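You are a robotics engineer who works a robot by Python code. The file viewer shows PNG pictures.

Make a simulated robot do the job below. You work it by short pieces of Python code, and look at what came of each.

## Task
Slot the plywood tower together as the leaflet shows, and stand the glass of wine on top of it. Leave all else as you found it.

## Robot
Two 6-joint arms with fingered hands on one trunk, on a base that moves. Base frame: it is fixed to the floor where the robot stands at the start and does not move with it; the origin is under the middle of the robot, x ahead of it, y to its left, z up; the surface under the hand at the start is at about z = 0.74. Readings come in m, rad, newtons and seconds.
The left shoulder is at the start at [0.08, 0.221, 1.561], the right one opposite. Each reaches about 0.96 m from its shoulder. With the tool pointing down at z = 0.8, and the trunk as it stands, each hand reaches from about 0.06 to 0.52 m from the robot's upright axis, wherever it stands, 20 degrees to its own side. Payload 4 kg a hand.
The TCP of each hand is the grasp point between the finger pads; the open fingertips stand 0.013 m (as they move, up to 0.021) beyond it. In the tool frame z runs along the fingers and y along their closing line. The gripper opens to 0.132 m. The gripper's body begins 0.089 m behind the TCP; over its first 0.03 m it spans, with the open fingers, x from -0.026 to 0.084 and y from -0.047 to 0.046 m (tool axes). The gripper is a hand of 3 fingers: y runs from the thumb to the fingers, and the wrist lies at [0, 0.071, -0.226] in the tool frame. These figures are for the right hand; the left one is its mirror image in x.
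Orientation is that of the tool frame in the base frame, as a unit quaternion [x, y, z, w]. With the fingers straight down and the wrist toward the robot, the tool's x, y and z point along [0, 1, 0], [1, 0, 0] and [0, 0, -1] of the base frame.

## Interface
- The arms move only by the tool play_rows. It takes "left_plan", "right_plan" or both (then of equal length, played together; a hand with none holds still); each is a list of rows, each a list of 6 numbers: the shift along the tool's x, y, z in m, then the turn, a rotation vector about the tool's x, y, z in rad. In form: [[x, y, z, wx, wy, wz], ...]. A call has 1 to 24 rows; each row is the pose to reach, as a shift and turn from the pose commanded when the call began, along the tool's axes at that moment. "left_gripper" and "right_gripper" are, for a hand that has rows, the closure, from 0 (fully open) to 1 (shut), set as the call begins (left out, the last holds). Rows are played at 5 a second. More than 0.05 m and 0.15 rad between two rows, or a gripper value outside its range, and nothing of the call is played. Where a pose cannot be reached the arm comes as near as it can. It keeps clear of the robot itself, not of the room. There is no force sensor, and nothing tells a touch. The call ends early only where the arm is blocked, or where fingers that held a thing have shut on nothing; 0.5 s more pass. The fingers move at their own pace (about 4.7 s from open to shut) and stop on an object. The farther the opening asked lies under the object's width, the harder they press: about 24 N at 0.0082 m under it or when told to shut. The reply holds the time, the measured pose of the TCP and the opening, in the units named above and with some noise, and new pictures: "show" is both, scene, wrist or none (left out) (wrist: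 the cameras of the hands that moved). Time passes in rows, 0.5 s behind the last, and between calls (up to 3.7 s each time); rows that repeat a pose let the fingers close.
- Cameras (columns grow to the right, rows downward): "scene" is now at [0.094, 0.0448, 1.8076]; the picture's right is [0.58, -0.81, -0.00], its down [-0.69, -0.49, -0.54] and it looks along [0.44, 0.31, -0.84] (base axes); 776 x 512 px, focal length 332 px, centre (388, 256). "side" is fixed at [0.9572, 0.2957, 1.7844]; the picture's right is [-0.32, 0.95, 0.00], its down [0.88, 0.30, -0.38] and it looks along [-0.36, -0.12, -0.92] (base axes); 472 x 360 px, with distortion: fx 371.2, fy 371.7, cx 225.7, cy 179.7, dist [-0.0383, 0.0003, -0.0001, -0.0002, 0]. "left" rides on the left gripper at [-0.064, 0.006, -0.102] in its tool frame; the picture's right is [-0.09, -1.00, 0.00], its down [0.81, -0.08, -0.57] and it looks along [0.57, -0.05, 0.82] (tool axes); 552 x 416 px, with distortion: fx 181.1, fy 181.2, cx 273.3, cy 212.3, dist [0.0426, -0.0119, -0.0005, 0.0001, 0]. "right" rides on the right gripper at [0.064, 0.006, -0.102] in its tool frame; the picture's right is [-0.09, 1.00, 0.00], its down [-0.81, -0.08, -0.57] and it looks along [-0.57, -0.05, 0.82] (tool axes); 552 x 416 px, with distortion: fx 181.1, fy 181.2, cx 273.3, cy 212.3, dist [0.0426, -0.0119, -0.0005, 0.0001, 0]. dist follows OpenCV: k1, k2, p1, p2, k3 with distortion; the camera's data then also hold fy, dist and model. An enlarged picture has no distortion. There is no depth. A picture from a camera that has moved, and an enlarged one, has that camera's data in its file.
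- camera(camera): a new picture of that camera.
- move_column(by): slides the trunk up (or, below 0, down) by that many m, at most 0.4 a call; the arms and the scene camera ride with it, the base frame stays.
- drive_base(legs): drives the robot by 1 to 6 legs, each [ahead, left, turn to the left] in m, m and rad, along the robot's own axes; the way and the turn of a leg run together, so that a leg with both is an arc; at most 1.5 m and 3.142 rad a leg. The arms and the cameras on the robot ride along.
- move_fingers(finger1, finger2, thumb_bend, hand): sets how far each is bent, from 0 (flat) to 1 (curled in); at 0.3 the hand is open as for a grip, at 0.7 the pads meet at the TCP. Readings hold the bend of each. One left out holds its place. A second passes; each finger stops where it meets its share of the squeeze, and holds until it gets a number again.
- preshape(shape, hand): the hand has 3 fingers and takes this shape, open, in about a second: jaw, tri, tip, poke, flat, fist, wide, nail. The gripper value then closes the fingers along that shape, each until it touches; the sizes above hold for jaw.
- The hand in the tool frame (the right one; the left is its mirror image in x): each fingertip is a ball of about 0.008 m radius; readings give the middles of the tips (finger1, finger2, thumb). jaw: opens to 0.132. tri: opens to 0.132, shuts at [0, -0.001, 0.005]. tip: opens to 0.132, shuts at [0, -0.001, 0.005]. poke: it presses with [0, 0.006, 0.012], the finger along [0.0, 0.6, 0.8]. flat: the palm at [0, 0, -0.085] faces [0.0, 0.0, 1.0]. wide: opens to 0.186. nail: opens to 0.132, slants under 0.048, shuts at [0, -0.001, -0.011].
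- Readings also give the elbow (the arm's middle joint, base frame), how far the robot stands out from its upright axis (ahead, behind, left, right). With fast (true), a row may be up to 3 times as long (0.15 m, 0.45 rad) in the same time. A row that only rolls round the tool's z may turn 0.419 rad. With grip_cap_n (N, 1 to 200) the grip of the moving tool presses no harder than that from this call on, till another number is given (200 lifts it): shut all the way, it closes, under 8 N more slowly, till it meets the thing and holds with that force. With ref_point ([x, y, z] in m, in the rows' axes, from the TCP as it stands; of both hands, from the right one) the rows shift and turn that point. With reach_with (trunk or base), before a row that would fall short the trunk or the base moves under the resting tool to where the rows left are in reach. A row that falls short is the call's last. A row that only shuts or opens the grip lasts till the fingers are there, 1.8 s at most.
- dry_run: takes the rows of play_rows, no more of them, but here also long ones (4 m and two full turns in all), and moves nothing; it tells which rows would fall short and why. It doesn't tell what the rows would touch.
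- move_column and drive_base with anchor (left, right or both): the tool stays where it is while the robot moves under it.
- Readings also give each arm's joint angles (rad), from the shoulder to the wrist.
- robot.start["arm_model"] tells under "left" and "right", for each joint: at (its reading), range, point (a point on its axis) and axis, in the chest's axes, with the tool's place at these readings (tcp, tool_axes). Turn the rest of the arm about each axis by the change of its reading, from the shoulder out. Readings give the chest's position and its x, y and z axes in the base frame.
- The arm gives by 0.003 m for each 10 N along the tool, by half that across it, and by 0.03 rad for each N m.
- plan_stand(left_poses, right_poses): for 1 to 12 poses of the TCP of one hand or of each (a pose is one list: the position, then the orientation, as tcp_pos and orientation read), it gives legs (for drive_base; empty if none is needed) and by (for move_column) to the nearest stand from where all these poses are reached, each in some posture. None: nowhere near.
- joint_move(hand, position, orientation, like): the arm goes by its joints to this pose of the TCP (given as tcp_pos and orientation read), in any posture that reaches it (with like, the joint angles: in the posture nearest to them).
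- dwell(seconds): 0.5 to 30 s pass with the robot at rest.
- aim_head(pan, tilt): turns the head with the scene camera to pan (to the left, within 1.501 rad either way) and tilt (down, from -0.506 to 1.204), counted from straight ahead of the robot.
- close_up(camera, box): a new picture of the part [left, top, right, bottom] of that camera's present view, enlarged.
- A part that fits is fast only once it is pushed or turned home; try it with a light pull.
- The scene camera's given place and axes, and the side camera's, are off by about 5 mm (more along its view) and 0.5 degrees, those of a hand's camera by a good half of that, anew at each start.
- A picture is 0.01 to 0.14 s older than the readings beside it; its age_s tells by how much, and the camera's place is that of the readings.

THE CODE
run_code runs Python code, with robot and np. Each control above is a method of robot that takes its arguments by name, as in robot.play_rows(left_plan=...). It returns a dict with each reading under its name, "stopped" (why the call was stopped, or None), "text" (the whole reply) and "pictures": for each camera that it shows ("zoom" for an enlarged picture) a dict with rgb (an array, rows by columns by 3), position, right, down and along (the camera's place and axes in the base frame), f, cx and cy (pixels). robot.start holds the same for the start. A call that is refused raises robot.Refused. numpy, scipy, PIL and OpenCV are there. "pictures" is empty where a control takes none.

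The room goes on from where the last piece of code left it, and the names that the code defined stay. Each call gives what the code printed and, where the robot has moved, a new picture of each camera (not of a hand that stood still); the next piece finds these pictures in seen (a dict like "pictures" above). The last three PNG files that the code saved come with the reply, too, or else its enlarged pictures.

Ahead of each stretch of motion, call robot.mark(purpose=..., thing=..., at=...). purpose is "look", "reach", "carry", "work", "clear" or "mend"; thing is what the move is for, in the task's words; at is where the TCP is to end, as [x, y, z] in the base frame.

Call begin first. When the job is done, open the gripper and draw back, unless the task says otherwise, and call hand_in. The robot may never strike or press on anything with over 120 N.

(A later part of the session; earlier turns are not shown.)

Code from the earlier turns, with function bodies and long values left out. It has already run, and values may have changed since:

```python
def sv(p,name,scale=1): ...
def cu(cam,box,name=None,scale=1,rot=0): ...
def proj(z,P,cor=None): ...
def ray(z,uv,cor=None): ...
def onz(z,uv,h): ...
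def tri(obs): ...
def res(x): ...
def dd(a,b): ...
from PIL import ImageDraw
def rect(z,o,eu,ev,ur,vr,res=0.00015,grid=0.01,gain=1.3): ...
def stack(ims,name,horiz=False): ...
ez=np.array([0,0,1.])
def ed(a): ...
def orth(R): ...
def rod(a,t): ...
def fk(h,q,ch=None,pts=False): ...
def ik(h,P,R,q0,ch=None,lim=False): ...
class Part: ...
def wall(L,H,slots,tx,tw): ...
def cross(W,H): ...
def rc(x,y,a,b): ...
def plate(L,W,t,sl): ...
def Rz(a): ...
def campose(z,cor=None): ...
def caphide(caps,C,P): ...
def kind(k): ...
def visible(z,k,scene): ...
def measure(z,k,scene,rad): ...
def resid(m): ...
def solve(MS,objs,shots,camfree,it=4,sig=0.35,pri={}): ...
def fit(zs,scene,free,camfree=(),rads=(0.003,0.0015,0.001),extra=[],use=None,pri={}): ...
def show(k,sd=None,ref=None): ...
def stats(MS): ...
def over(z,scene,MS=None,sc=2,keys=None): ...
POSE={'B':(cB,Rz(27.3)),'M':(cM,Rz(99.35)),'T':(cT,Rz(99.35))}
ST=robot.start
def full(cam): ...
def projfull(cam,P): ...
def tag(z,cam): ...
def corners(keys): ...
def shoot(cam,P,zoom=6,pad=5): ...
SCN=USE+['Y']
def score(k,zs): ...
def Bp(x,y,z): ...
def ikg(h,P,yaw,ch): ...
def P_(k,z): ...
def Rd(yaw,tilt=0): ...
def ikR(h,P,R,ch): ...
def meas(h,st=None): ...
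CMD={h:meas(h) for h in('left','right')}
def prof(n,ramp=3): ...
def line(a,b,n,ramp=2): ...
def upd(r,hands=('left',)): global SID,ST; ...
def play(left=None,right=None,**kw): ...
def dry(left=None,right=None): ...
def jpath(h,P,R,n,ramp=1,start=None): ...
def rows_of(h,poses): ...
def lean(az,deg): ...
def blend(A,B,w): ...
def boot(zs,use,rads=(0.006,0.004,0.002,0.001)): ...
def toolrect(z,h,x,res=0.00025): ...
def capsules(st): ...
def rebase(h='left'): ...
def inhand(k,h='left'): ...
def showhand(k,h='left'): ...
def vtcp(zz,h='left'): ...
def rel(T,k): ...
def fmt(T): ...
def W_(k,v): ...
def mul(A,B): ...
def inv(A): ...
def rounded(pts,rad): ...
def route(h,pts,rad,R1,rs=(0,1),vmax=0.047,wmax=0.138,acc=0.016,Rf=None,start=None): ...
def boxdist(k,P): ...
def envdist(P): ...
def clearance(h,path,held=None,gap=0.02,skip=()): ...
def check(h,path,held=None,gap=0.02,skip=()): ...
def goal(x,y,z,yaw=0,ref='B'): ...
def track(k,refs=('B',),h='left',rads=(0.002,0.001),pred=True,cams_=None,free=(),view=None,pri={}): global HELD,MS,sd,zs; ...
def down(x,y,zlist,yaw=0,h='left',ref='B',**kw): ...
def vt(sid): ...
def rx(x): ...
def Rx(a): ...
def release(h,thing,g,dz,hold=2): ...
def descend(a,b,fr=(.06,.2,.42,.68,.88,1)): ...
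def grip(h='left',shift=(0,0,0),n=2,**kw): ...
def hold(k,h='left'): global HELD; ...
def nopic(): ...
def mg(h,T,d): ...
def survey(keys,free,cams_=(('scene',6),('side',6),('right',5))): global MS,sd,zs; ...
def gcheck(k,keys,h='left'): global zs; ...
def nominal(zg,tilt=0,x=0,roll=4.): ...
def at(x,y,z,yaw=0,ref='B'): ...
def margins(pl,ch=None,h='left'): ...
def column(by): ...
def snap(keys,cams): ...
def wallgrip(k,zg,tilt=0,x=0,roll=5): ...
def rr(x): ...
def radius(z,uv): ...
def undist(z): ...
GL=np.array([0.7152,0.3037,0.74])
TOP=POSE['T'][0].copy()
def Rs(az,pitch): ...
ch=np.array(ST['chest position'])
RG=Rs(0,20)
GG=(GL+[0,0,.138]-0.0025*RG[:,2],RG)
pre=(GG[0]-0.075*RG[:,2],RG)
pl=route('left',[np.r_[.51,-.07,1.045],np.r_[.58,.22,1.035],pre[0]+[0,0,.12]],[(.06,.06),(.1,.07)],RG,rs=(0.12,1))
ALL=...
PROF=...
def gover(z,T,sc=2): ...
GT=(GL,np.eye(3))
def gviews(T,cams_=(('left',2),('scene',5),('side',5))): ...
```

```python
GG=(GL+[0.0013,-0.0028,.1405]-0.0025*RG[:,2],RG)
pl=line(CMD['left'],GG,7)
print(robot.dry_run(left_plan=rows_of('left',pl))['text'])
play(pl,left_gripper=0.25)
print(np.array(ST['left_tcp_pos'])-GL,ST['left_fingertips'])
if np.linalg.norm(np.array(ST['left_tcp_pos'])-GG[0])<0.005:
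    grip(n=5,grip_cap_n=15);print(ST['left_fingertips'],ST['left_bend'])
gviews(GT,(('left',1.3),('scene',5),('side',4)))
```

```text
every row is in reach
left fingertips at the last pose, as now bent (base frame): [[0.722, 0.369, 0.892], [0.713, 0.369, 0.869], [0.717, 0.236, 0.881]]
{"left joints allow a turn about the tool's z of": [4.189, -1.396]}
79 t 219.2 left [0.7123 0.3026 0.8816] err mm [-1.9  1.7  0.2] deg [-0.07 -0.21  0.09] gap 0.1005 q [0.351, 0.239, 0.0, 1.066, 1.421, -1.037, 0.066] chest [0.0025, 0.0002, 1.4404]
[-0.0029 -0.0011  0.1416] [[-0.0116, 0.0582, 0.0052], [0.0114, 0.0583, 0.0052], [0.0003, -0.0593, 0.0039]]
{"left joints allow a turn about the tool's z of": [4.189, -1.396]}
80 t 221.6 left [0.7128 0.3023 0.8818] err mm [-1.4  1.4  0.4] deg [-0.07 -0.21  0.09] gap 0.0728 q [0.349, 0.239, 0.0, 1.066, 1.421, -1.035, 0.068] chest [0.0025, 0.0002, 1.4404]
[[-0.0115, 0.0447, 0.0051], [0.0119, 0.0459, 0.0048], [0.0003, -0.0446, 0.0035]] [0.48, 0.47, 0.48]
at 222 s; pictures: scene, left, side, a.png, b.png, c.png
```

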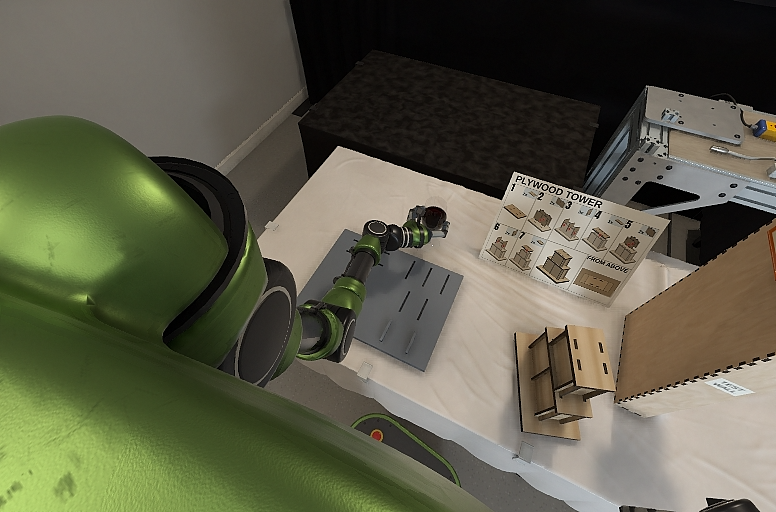

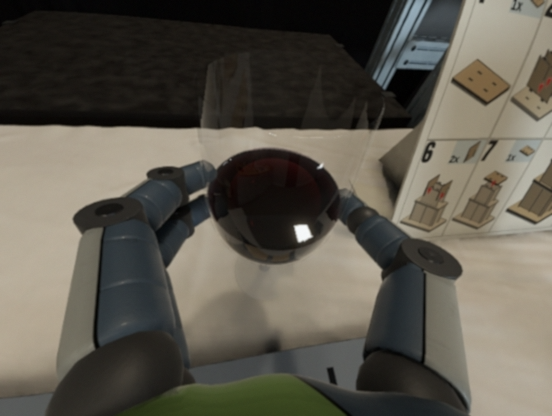

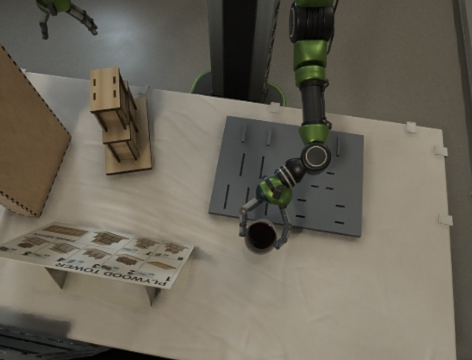

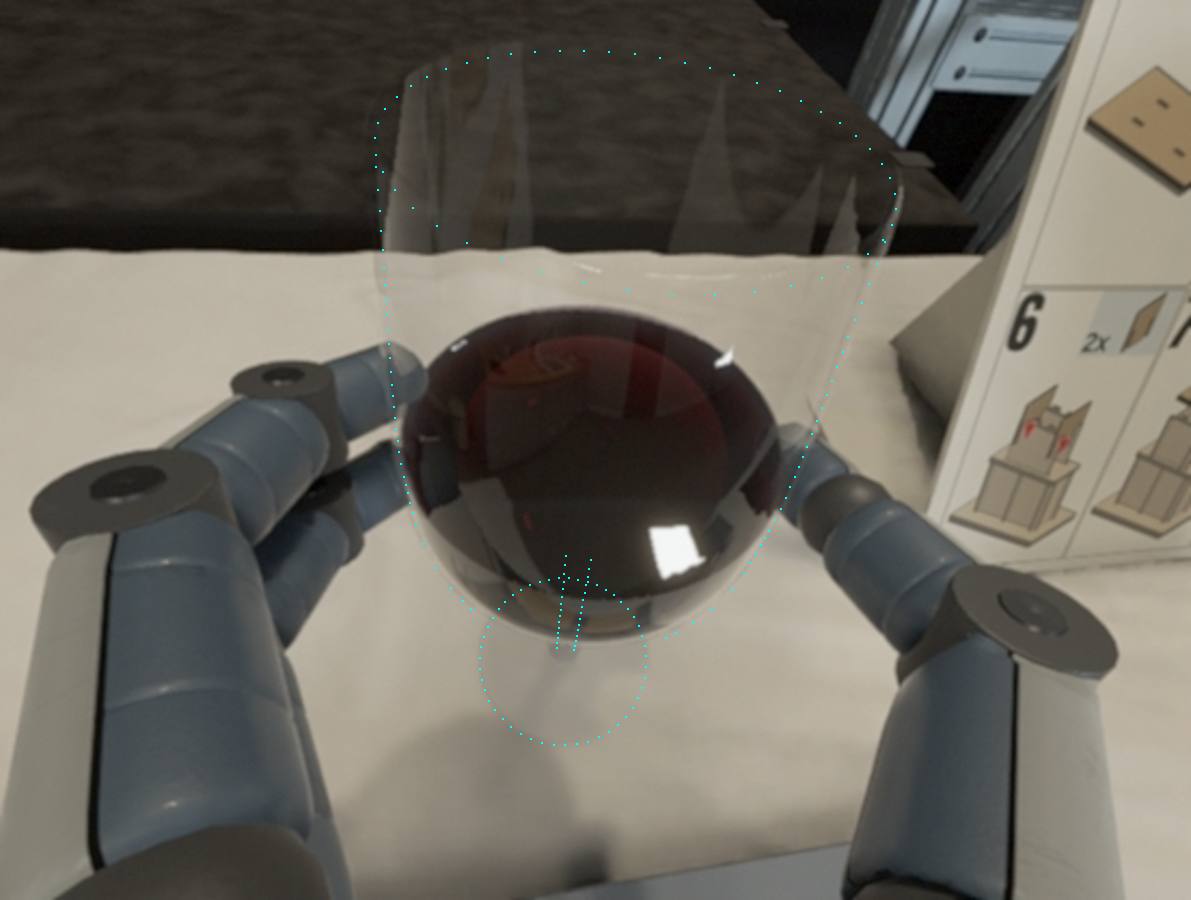

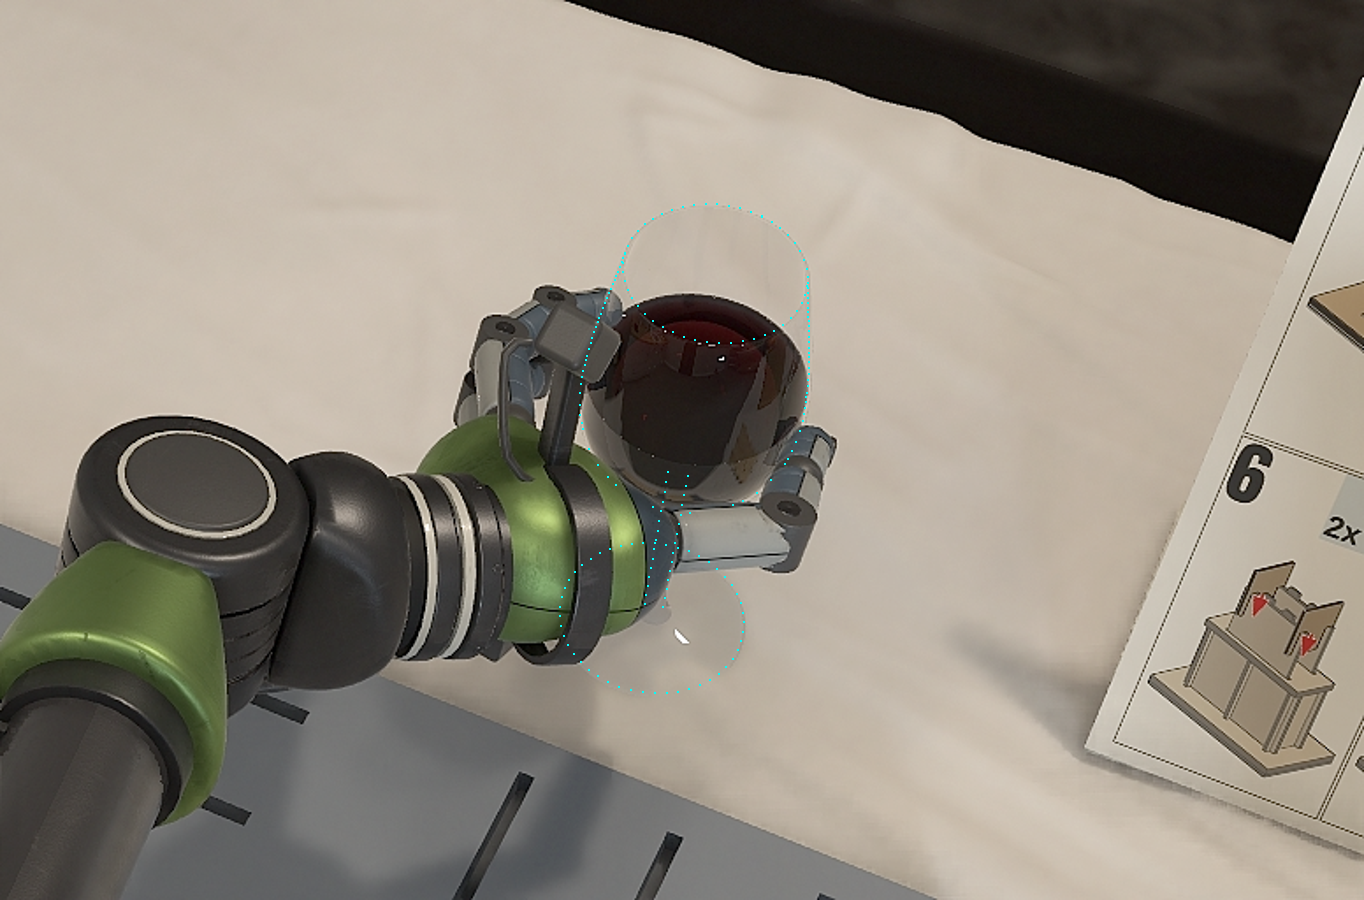

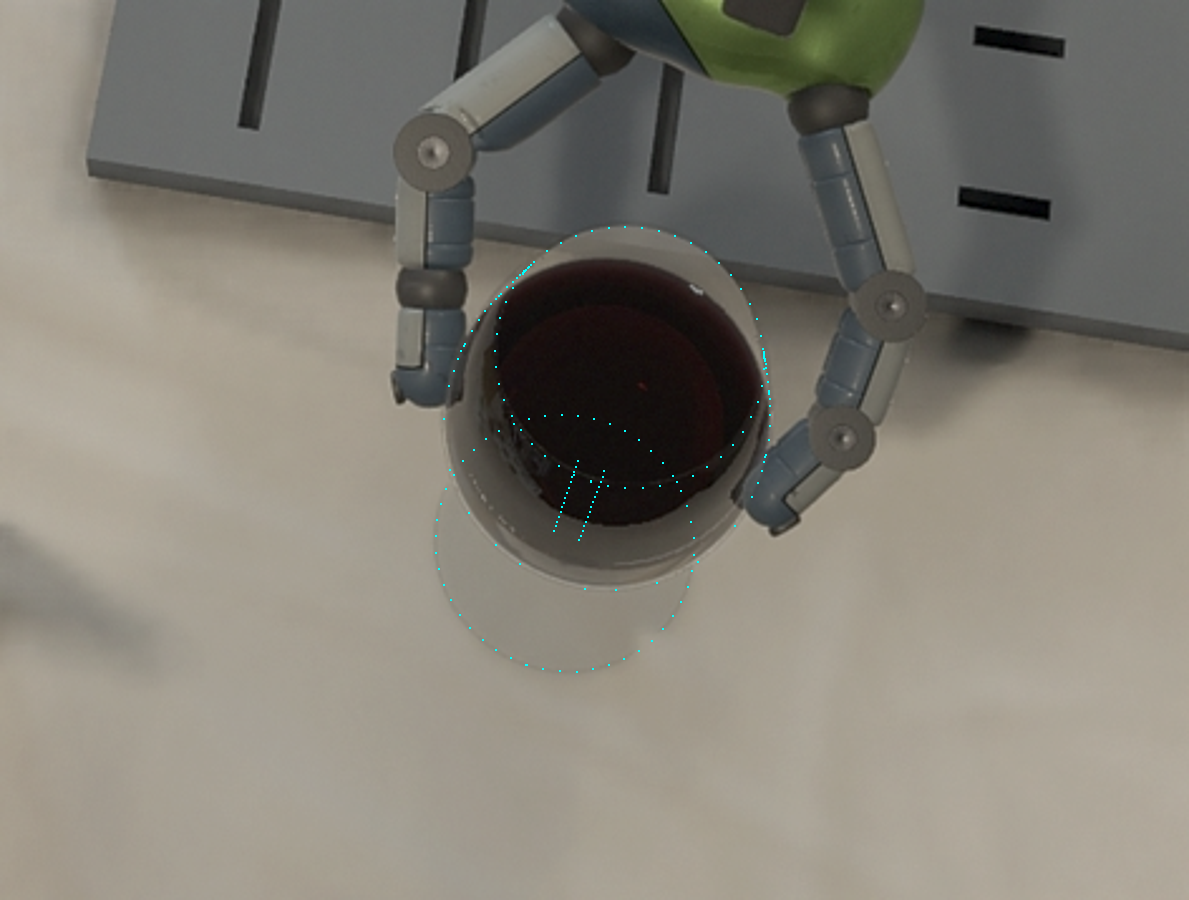

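```python
HG=mul(inv(CMD['left']),GT)
TOP=POSE['T'][0].copy()
def gat(dz,off=(0,0)): return mul((TOP+[off[0],off[1],dz],Rz(-50)),inv(HG))
robot.mark(purpose='carry',thing='glass of wine',at=list(gat(0)[0]))
p,R=CMD['left']
play([(p+[0,0,.04*(1-np.cos(np.pi*t))/2],R) for t in np.arange(1,7)/6])
print(ST['left_fingertips'])
GT=mul(CMD['left'],HG);gviews(GT,(('left',1.3),('scene',5),('side',4)))
```

```text
{"left joints allow a turn about the tool's z of": [4.189, -1.571]}
81 t 223.2 left [0.7123 0.3012 0.9215] err mm [-1.9  0.3  0.1] deg [-0.07 -0.21  0.09] gap 0.0728 q [0.347, 0.197, 0.0, 1.248, 1.34, -1.061, 0.227] chest [0.0028, 0.0006, 1.4403]
[[-0.0115, 0.0447, 0.0051], [0.0119, 0.0459, 0.0048], [0.0003, -0.0446, 0.0035]]
at 223 s; pictures: scene, left, side, a.png, b.png, c.png
```

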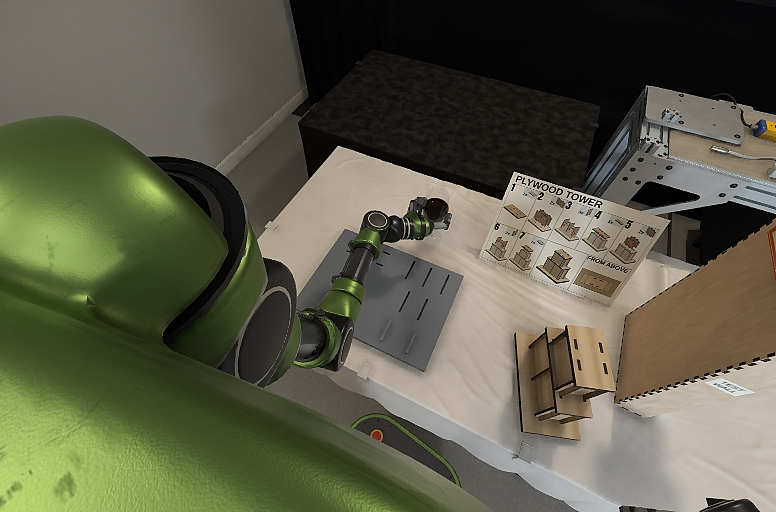

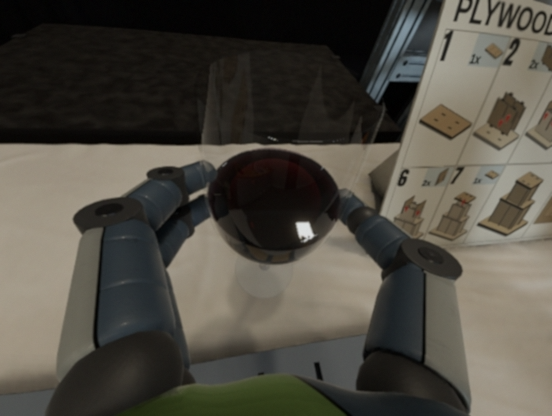

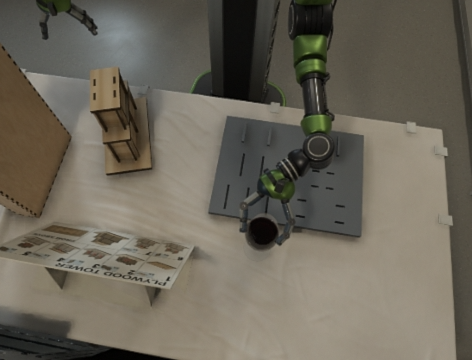

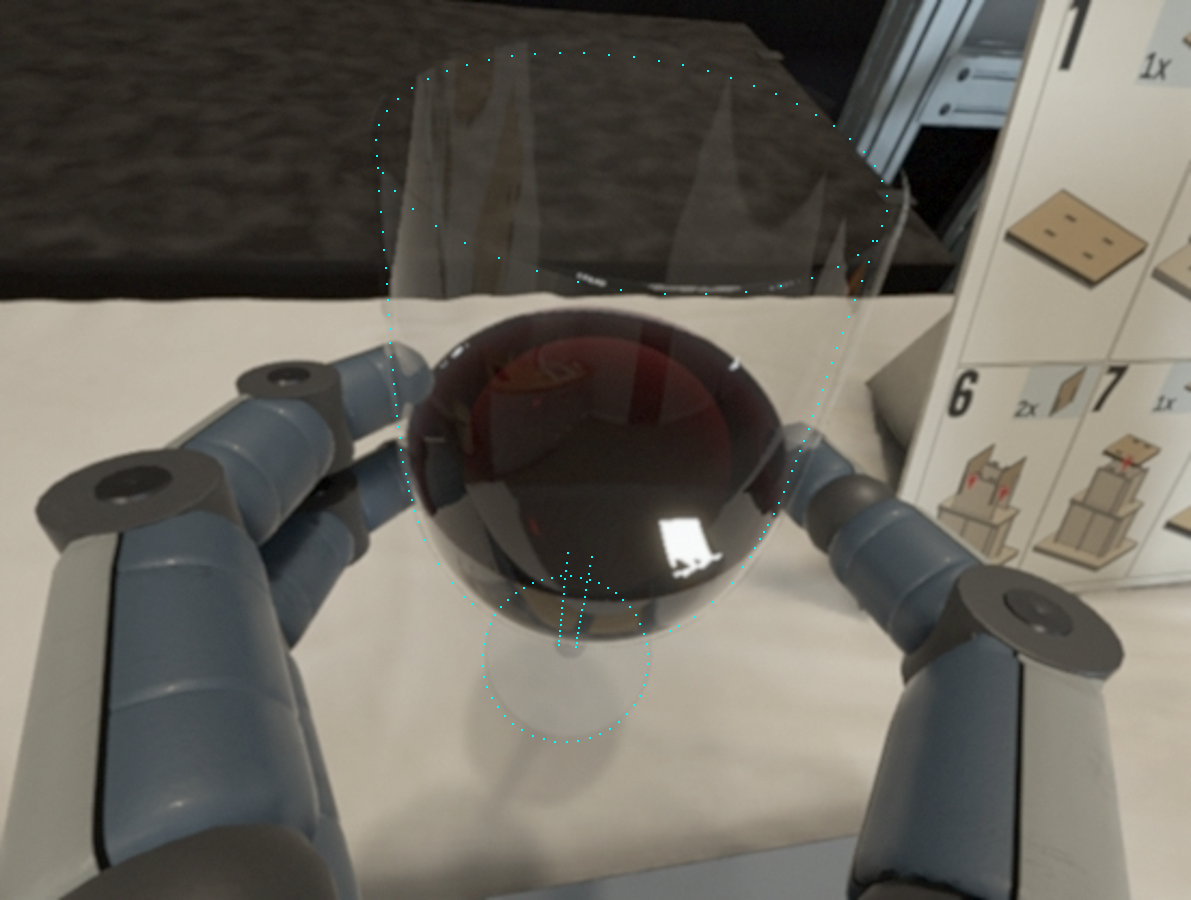

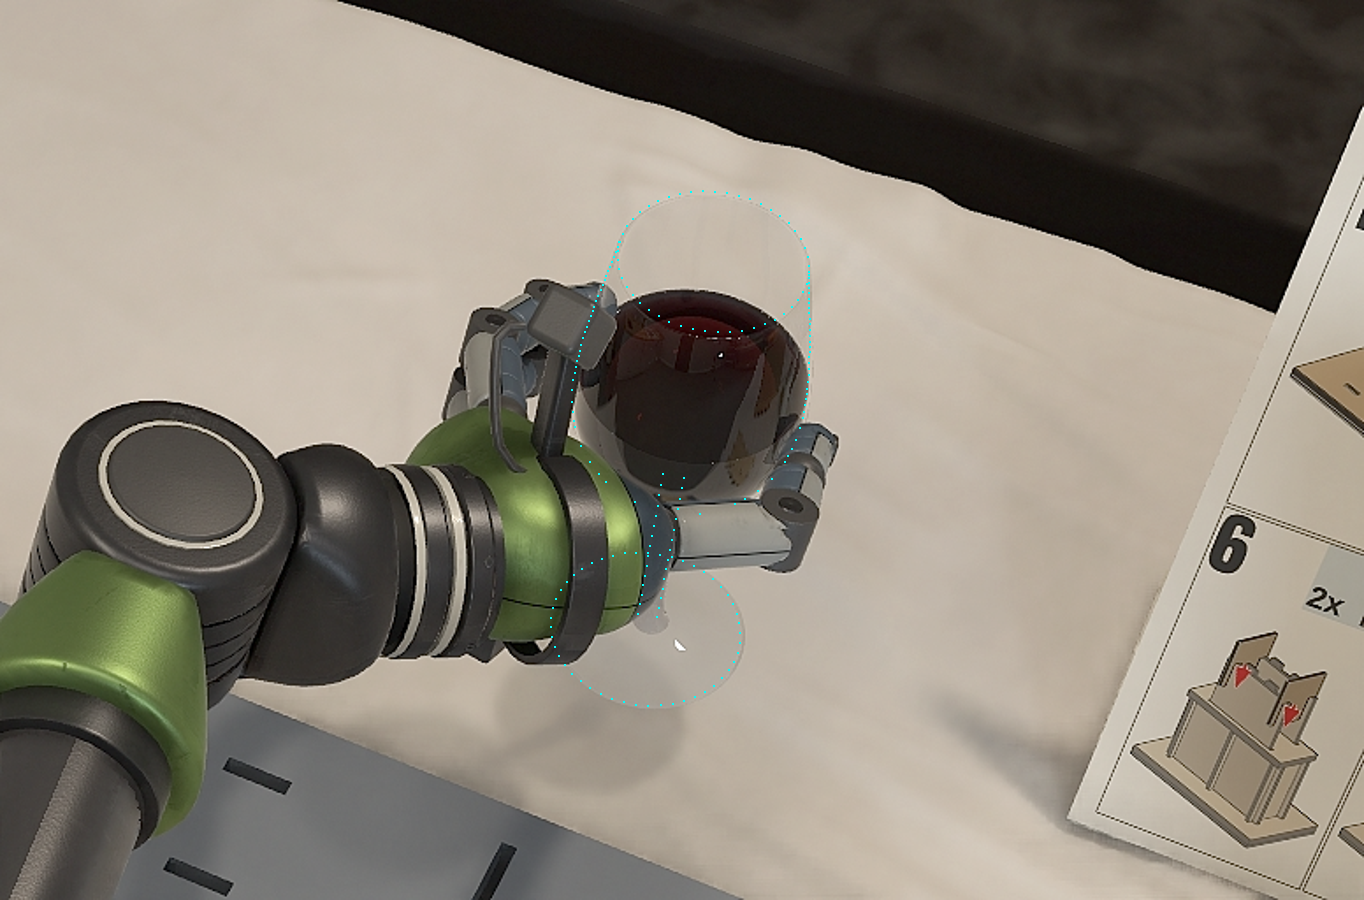

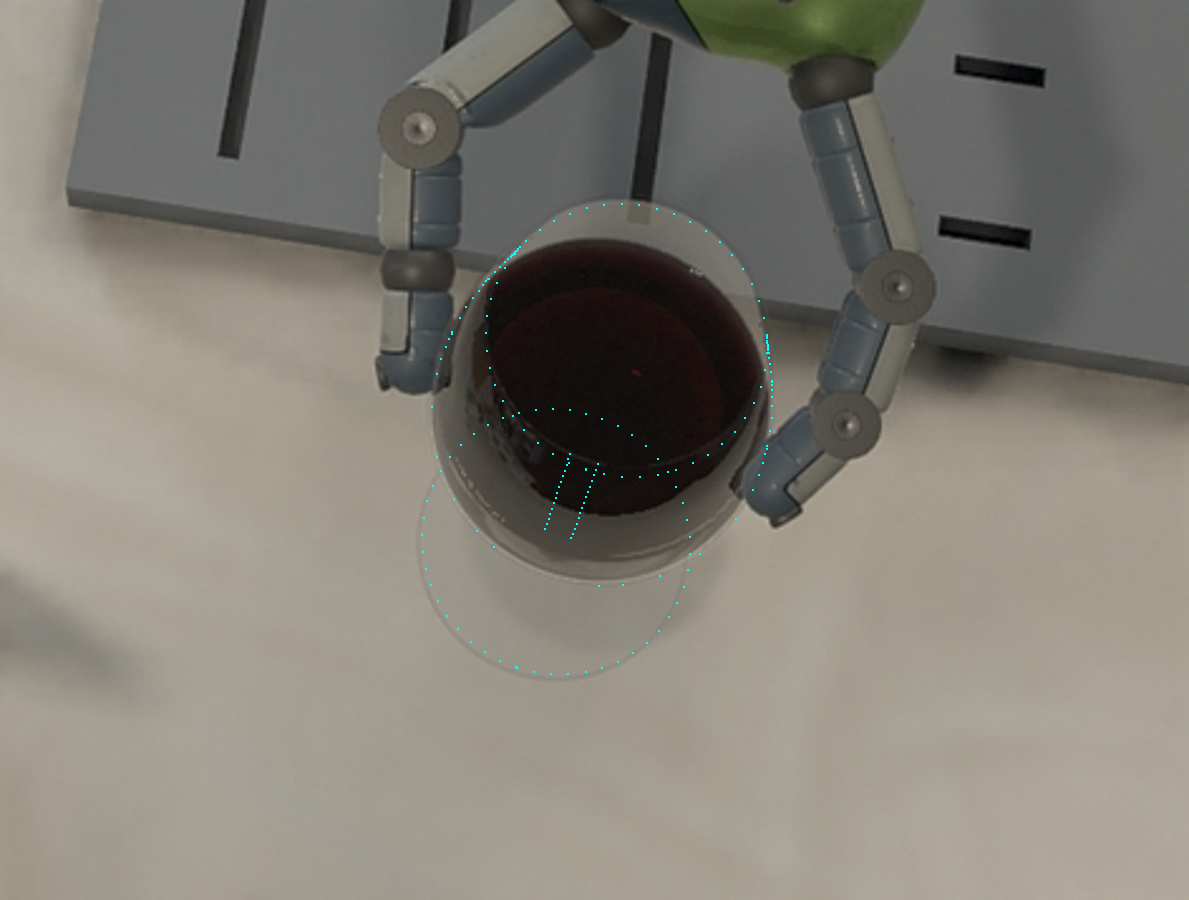

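```python
T=gat(0.02);p,R=CMD['left'];Pc=np.array([p,p+[-.03,-.03,.16],T[0]+[.06,.22,.07],T[0]])
tt=np.linspace(0,1,400)[:,None];Bz=(1-tt)**3*Pc[0]+3*(1-tt)**2*tt*Pc[1]+3*(1-tt)*tt**2*Pc[2]+tt**3*Pc[3];sl=np.r_[0,np.cumsum(np.linalg.norm(np.diff(Bz,axis=0),axis=1))]
pl=[(np.array([np.interp(u*sl[-1],sl,Bz[:,i]) for i in range(3)]),Rz(-50*(0.4*u+0.6*u*u*(3-2*u)))@R) for u in (1-np.cos(np.pi*np.arange(1,25)/24))/2]
ring=np.array([[.037*np.cos(a),.037*np.sin(a),0] for a in np.linspace(0,6.28,24)])
fc=[round(1000*min(boxdist(k,mul(T_,HG)[0]+ring).min() for k in SCN)) for T_ in pl];print(sl[-1],fc)
GL0=GL.copy();GL=np.array([5,5,0.])
if check('left',pl,None,0.075) and min(fc)>=19:
    play(pl);print(ST['left_fingertips'])
    GT=mul(CMD['left'],HG)
    zs=snap(['B','M','T'],(('scene',6),('side',6),('right',4),('left',3)));MS,sd=boot(zs,ALL,(0.004,0.002,0.001));stats(MS)
    gviews(GT,(('left',1.3),('scene',3.5),('side',3)))
```

```text
0.6464240124550719 [51, 54, 59, 70, 85, 105, 127, 152, 175, 197, 217, 207, 168, 131, 95, 64, 43, 37, 34, 30, 26, 23, 21, 20]
24 rows; min margin 0.4
clear 162Y* 167Y* 176Y* 189Y* 205Y* 223Y* 242Y* 251Y* 259Y* 268Y* 255T* 233T* 212T* 195T* 183T* 176T* 173T* 167T* 157T* 151T* 147T* 143T* 141T* 140T*
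every row is in reach
{"left joints allow a turn about the tool's z of": [4.363, -1.571]}
82 t 229.0 left [ 0.4908 -0.1933  1.1546] err mm [-1.4  1.   0.4] deg [ 0.12 -0.03  0.13] gap 0.0728 q [-0.562, 0.115, 0.0, 2.051, 1.035, -1.309, 0.967] chest [0.002, 0.0002, 1.4399]
[[-0.0115, 0.0447, 0.0051], [0.0119, 0.0459, 0.0048], [0.0003, -0.0446, 0.0035]]
sc82 B n403 0.09; sc82 M n286 0.09; sc82 T n256 0.10; sc82 S1 n109 0.45; sc82 S2 n173 0.42; sc82 D2 n11 0.22; sc82 D1 n192 0.26; si82 B n485 0.22; si82 M n410 0.08; si82 T n399 0.11; si82 S1 n102 0.04; si82 S2 n178 0.35; si82 D2 n101 0.25; si82 D1 n14 0.30; ri82 B n297 0.18; ri82 M n610 0.08; ri82 S1 n148 0.29; ri82 D1 n163 0.08; ri82 D2 n12 0.06; le82 B n41 0.27; le82 M n84 0.24; le82 T n178 0.17; le82 S2 n33 0.18; le82 D2 n6 0.65; le82 D1 n12 0.24
at 229 s; pictures: scene, left, side, a.png, b.png, c.png
```

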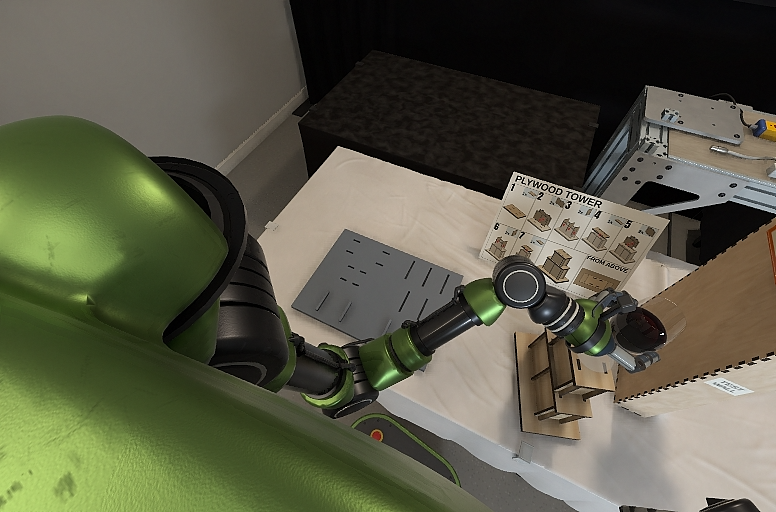

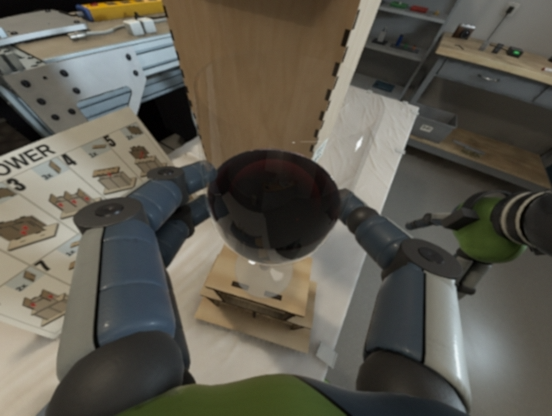

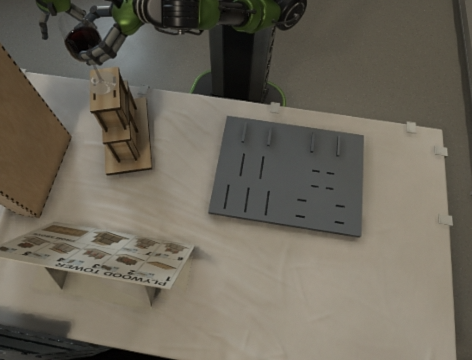

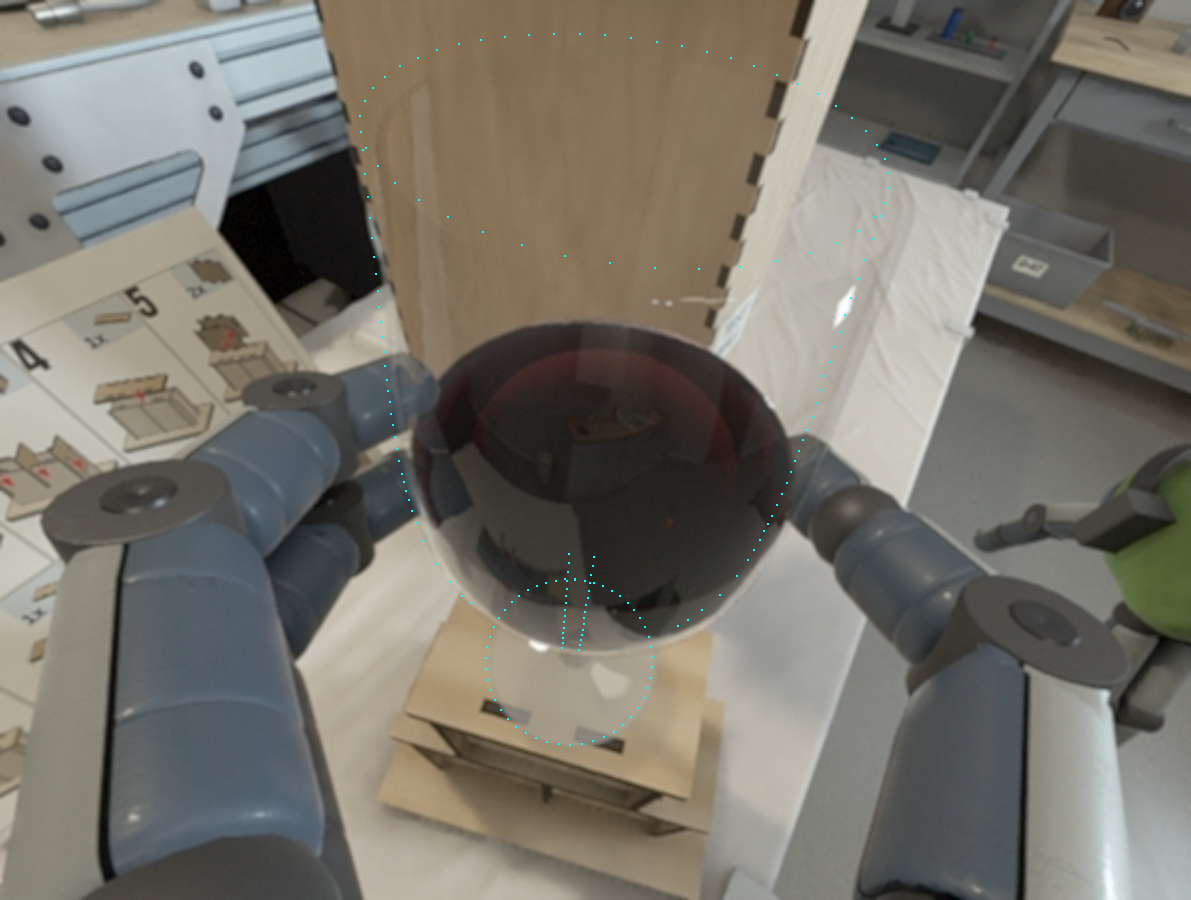

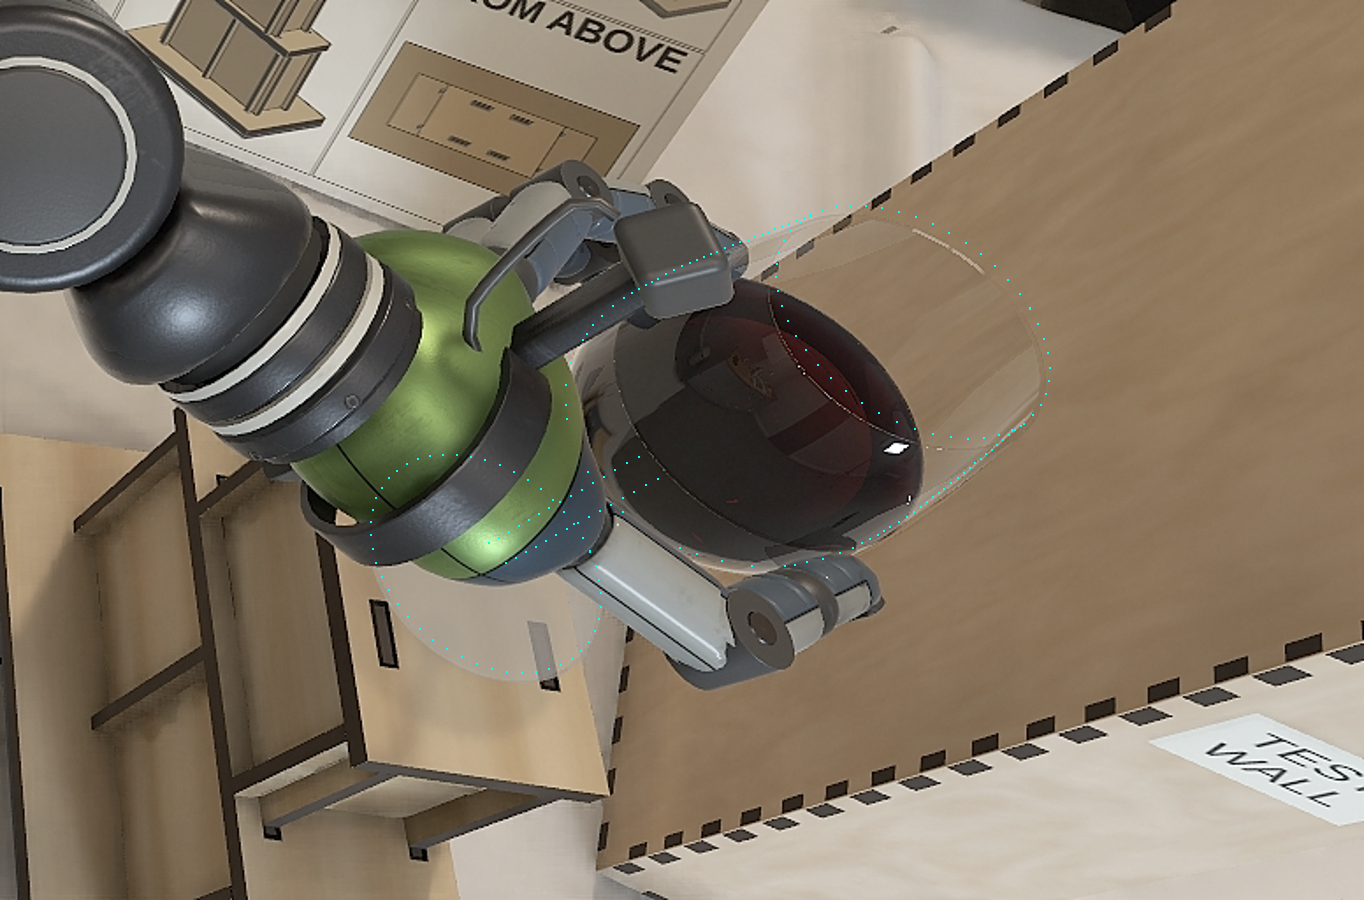

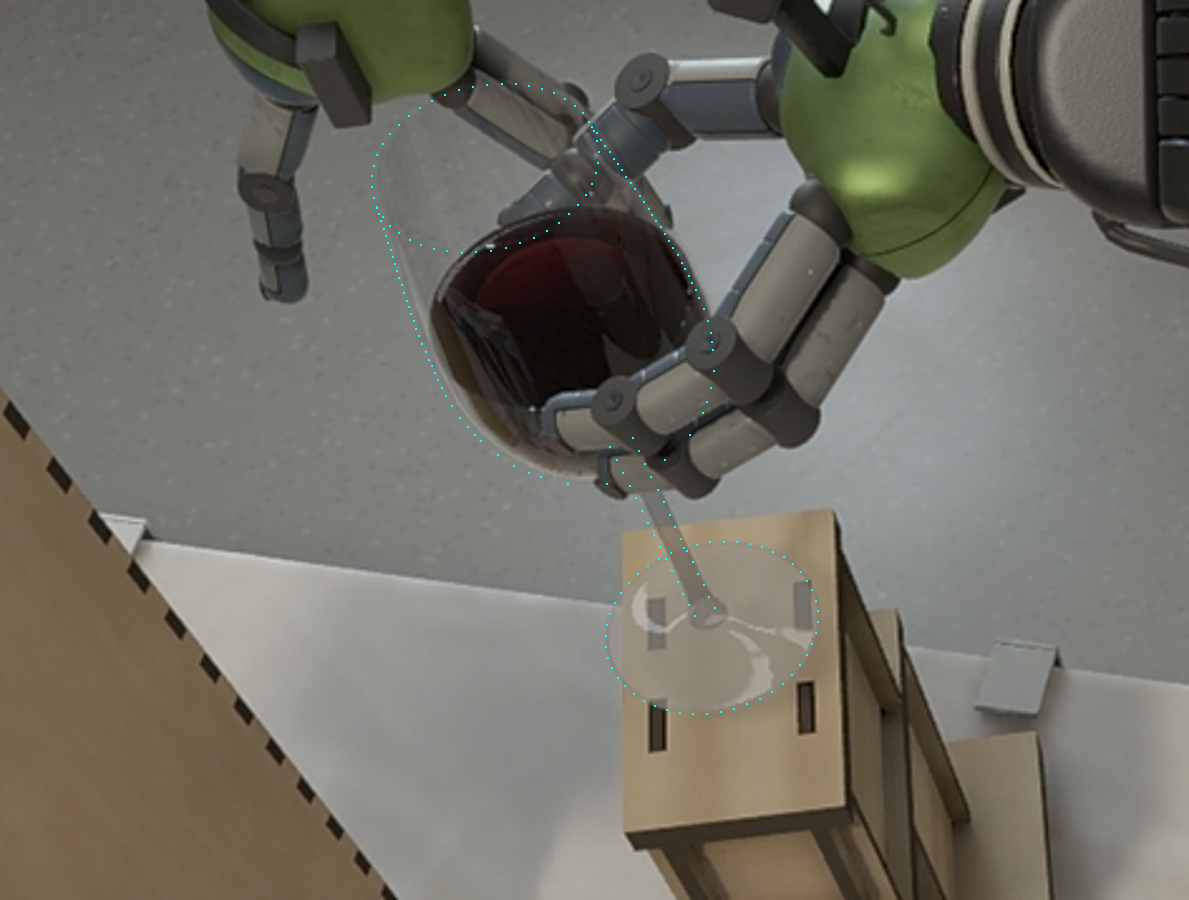

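```python
import inspect
print(CMD['left'][0], np.round(CMD['left'][1],3))
print(gat(0.02)[0], gat(0)[0], TOP)
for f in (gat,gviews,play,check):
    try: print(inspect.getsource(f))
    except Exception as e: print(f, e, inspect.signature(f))
gviews((TOP+np.array([0,0,0.02]),Rz(-50)),(('left',1.3),('scene',3.5),('side',3)))
```

```text
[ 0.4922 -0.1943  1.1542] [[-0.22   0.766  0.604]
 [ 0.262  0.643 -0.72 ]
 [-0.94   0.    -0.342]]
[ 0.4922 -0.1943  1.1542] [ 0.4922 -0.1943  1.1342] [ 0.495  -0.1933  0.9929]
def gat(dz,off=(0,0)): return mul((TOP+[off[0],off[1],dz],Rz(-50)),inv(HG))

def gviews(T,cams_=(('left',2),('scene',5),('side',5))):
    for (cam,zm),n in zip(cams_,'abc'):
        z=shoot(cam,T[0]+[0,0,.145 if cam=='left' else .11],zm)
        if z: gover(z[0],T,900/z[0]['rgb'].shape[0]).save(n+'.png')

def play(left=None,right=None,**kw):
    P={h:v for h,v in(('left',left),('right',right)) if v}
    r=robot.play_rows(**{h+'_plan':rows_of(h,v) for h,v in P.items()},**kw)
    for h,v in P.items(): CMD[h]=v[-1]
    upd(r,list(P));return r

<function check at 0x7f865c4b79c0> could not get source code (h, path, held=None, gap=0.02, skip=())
at 229 s; pictures: a.png, b.png, c.png
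```

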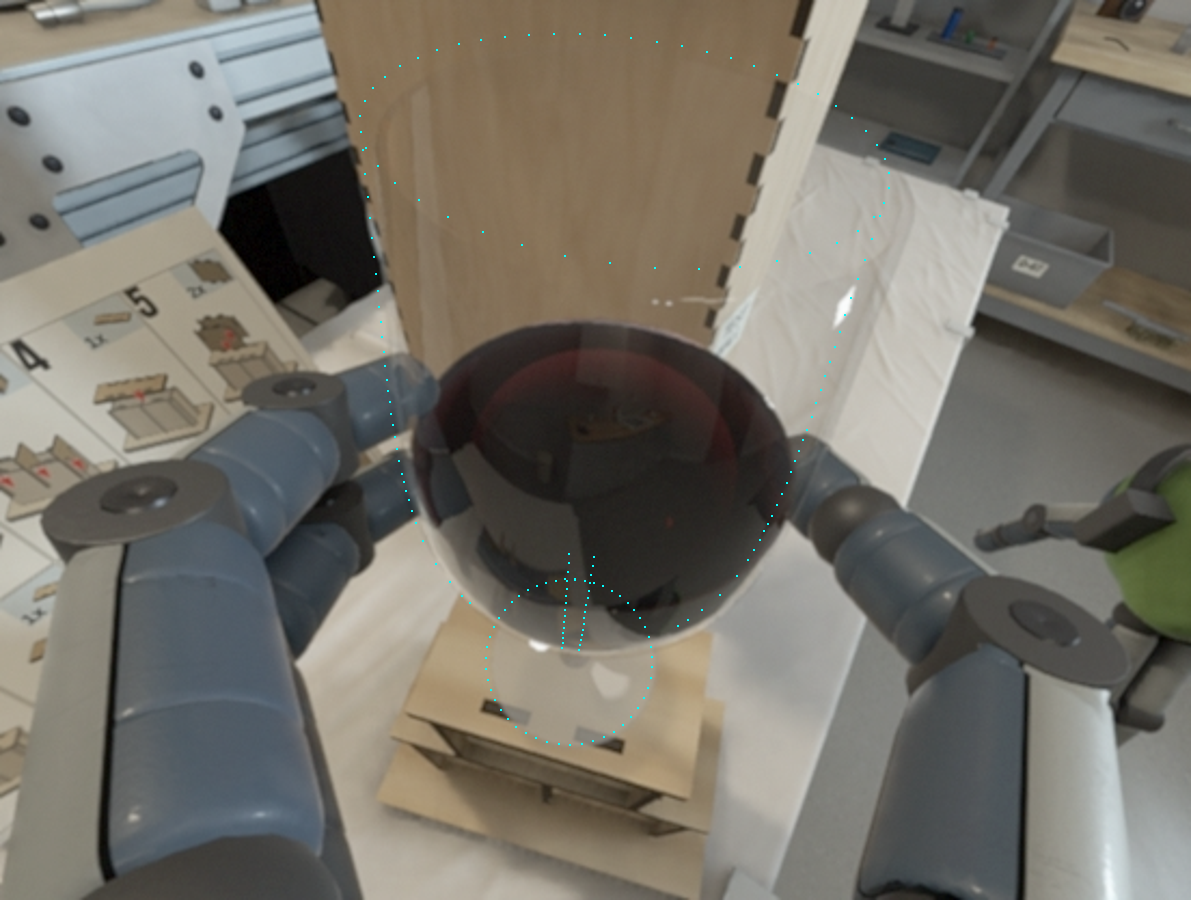

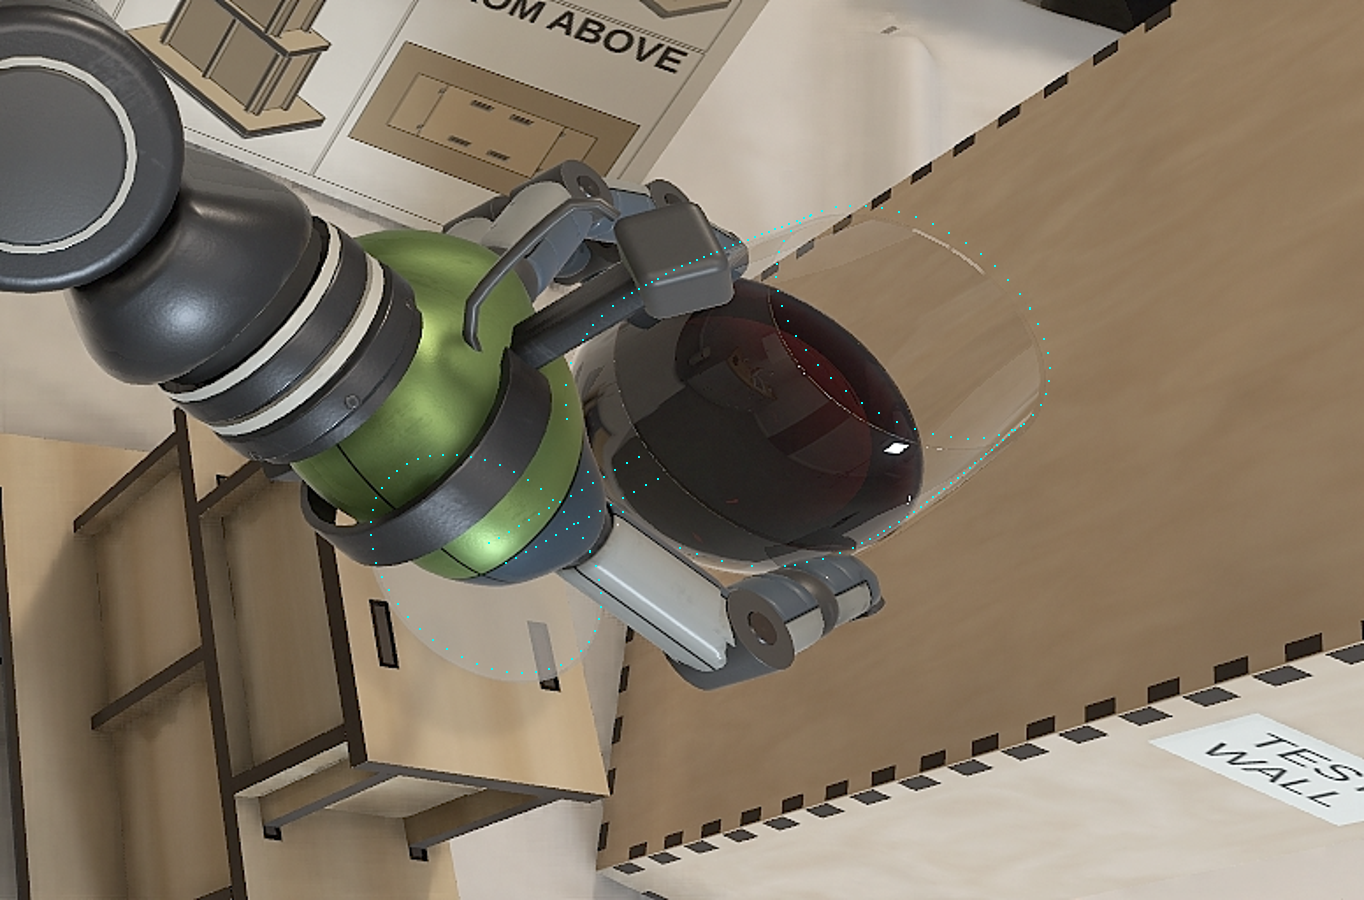

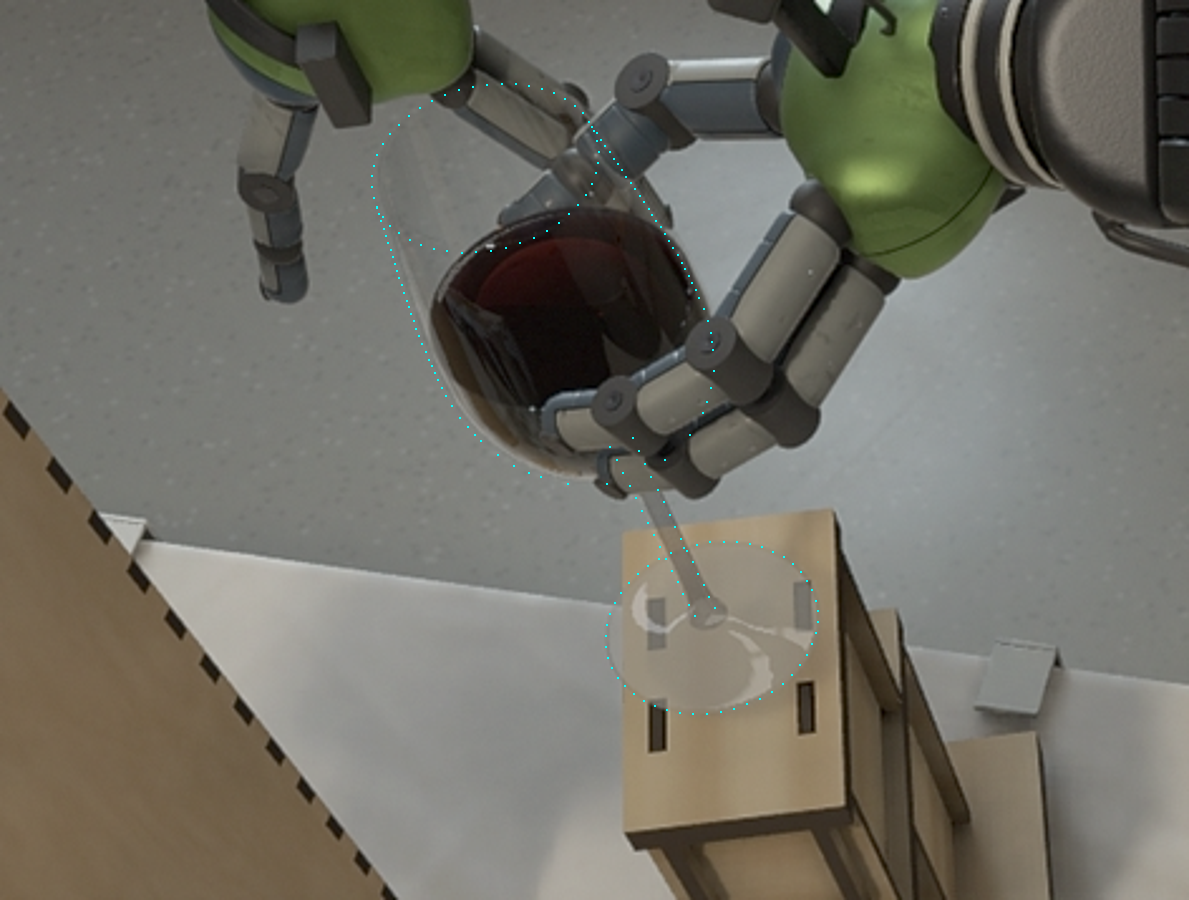

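```python
pl=[gat(z) for z in (.018,.014,.009,.005,.0025,.001,0,-.0007)]
robot.mark(purpose='carry',thing='glass of wine',at=[float(v) for v in pl[-1][0]])
r=play(left=pl)
print(r['stopped']); print(r['text'][:900])
gviews((TOP,Rz(-50)),(('left',1.3),('scene',3.5),('side',3)))
```

```text
{"left joints allow a turn about the tool's z of": [6.283, -4.189]}
83 t 230.8 left [ 0.4904 -0.1929  1.136 ] err mm [-1.8  1.4  2.5] deg [ 0.05 -0.17  0.12] gap 0.0728 q [-0.56, 0.093, 0.0, 2.016, 1.051, -1.279, 0.913] chest [0.0017, 0.0004, 1.44]
None
t: 230.8
left_tcp_pos: [0.4904, -0.1929, 1.136]
left_orientation: [0.346, 0.742, -0.241, 0.521]
left_finger_gap: 0.0728
left_shape: jaw
left_bend: [0.48, 0.47, 0.48]
left_fingertips: [[-0.0115, 0.0447, 0.0051], [0.0119, 0.0459, 0.0048], [0.0003, -0.0446, 0.0035]]
left_joint angles: [-0.56, 0.093, 0.0, 2.016, 1.051, -1.279, 0.913]
left_elbow: [0.1426, 0.1822, 1.0723]
right_tcp_pos: [0.3098, -0.4237, 0.9375]
right_orientation: [-0.245, 0.969, 0.002, 0.002]
right_finger_gap: 0.132
right_shape: jaw
right_bend: [0.3, 0.3, 0.3]
right_fingertips: [[0.0115, 0.074, 0.0057], [-0.012, 0.0743, 0.0053], [-0.0005, -0.0747, 0.0045]]
right_joint angles: [0.628, -0.351, 0.0, 2.292, -0.288, -1.306, -2.705]
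right_elbow: [0.0053, -0.1646, 1.0761]
left joints allow a turn about the tool's z of: [6.283, -4.189]
trunk travel left (down, up): [-0.693, 0.147]
robot x, y, heading: [0.0013, -0.0001, -0.0]
stands o
at 231 s; pictures: scene, left, side, a.png, b.png, c.png
```

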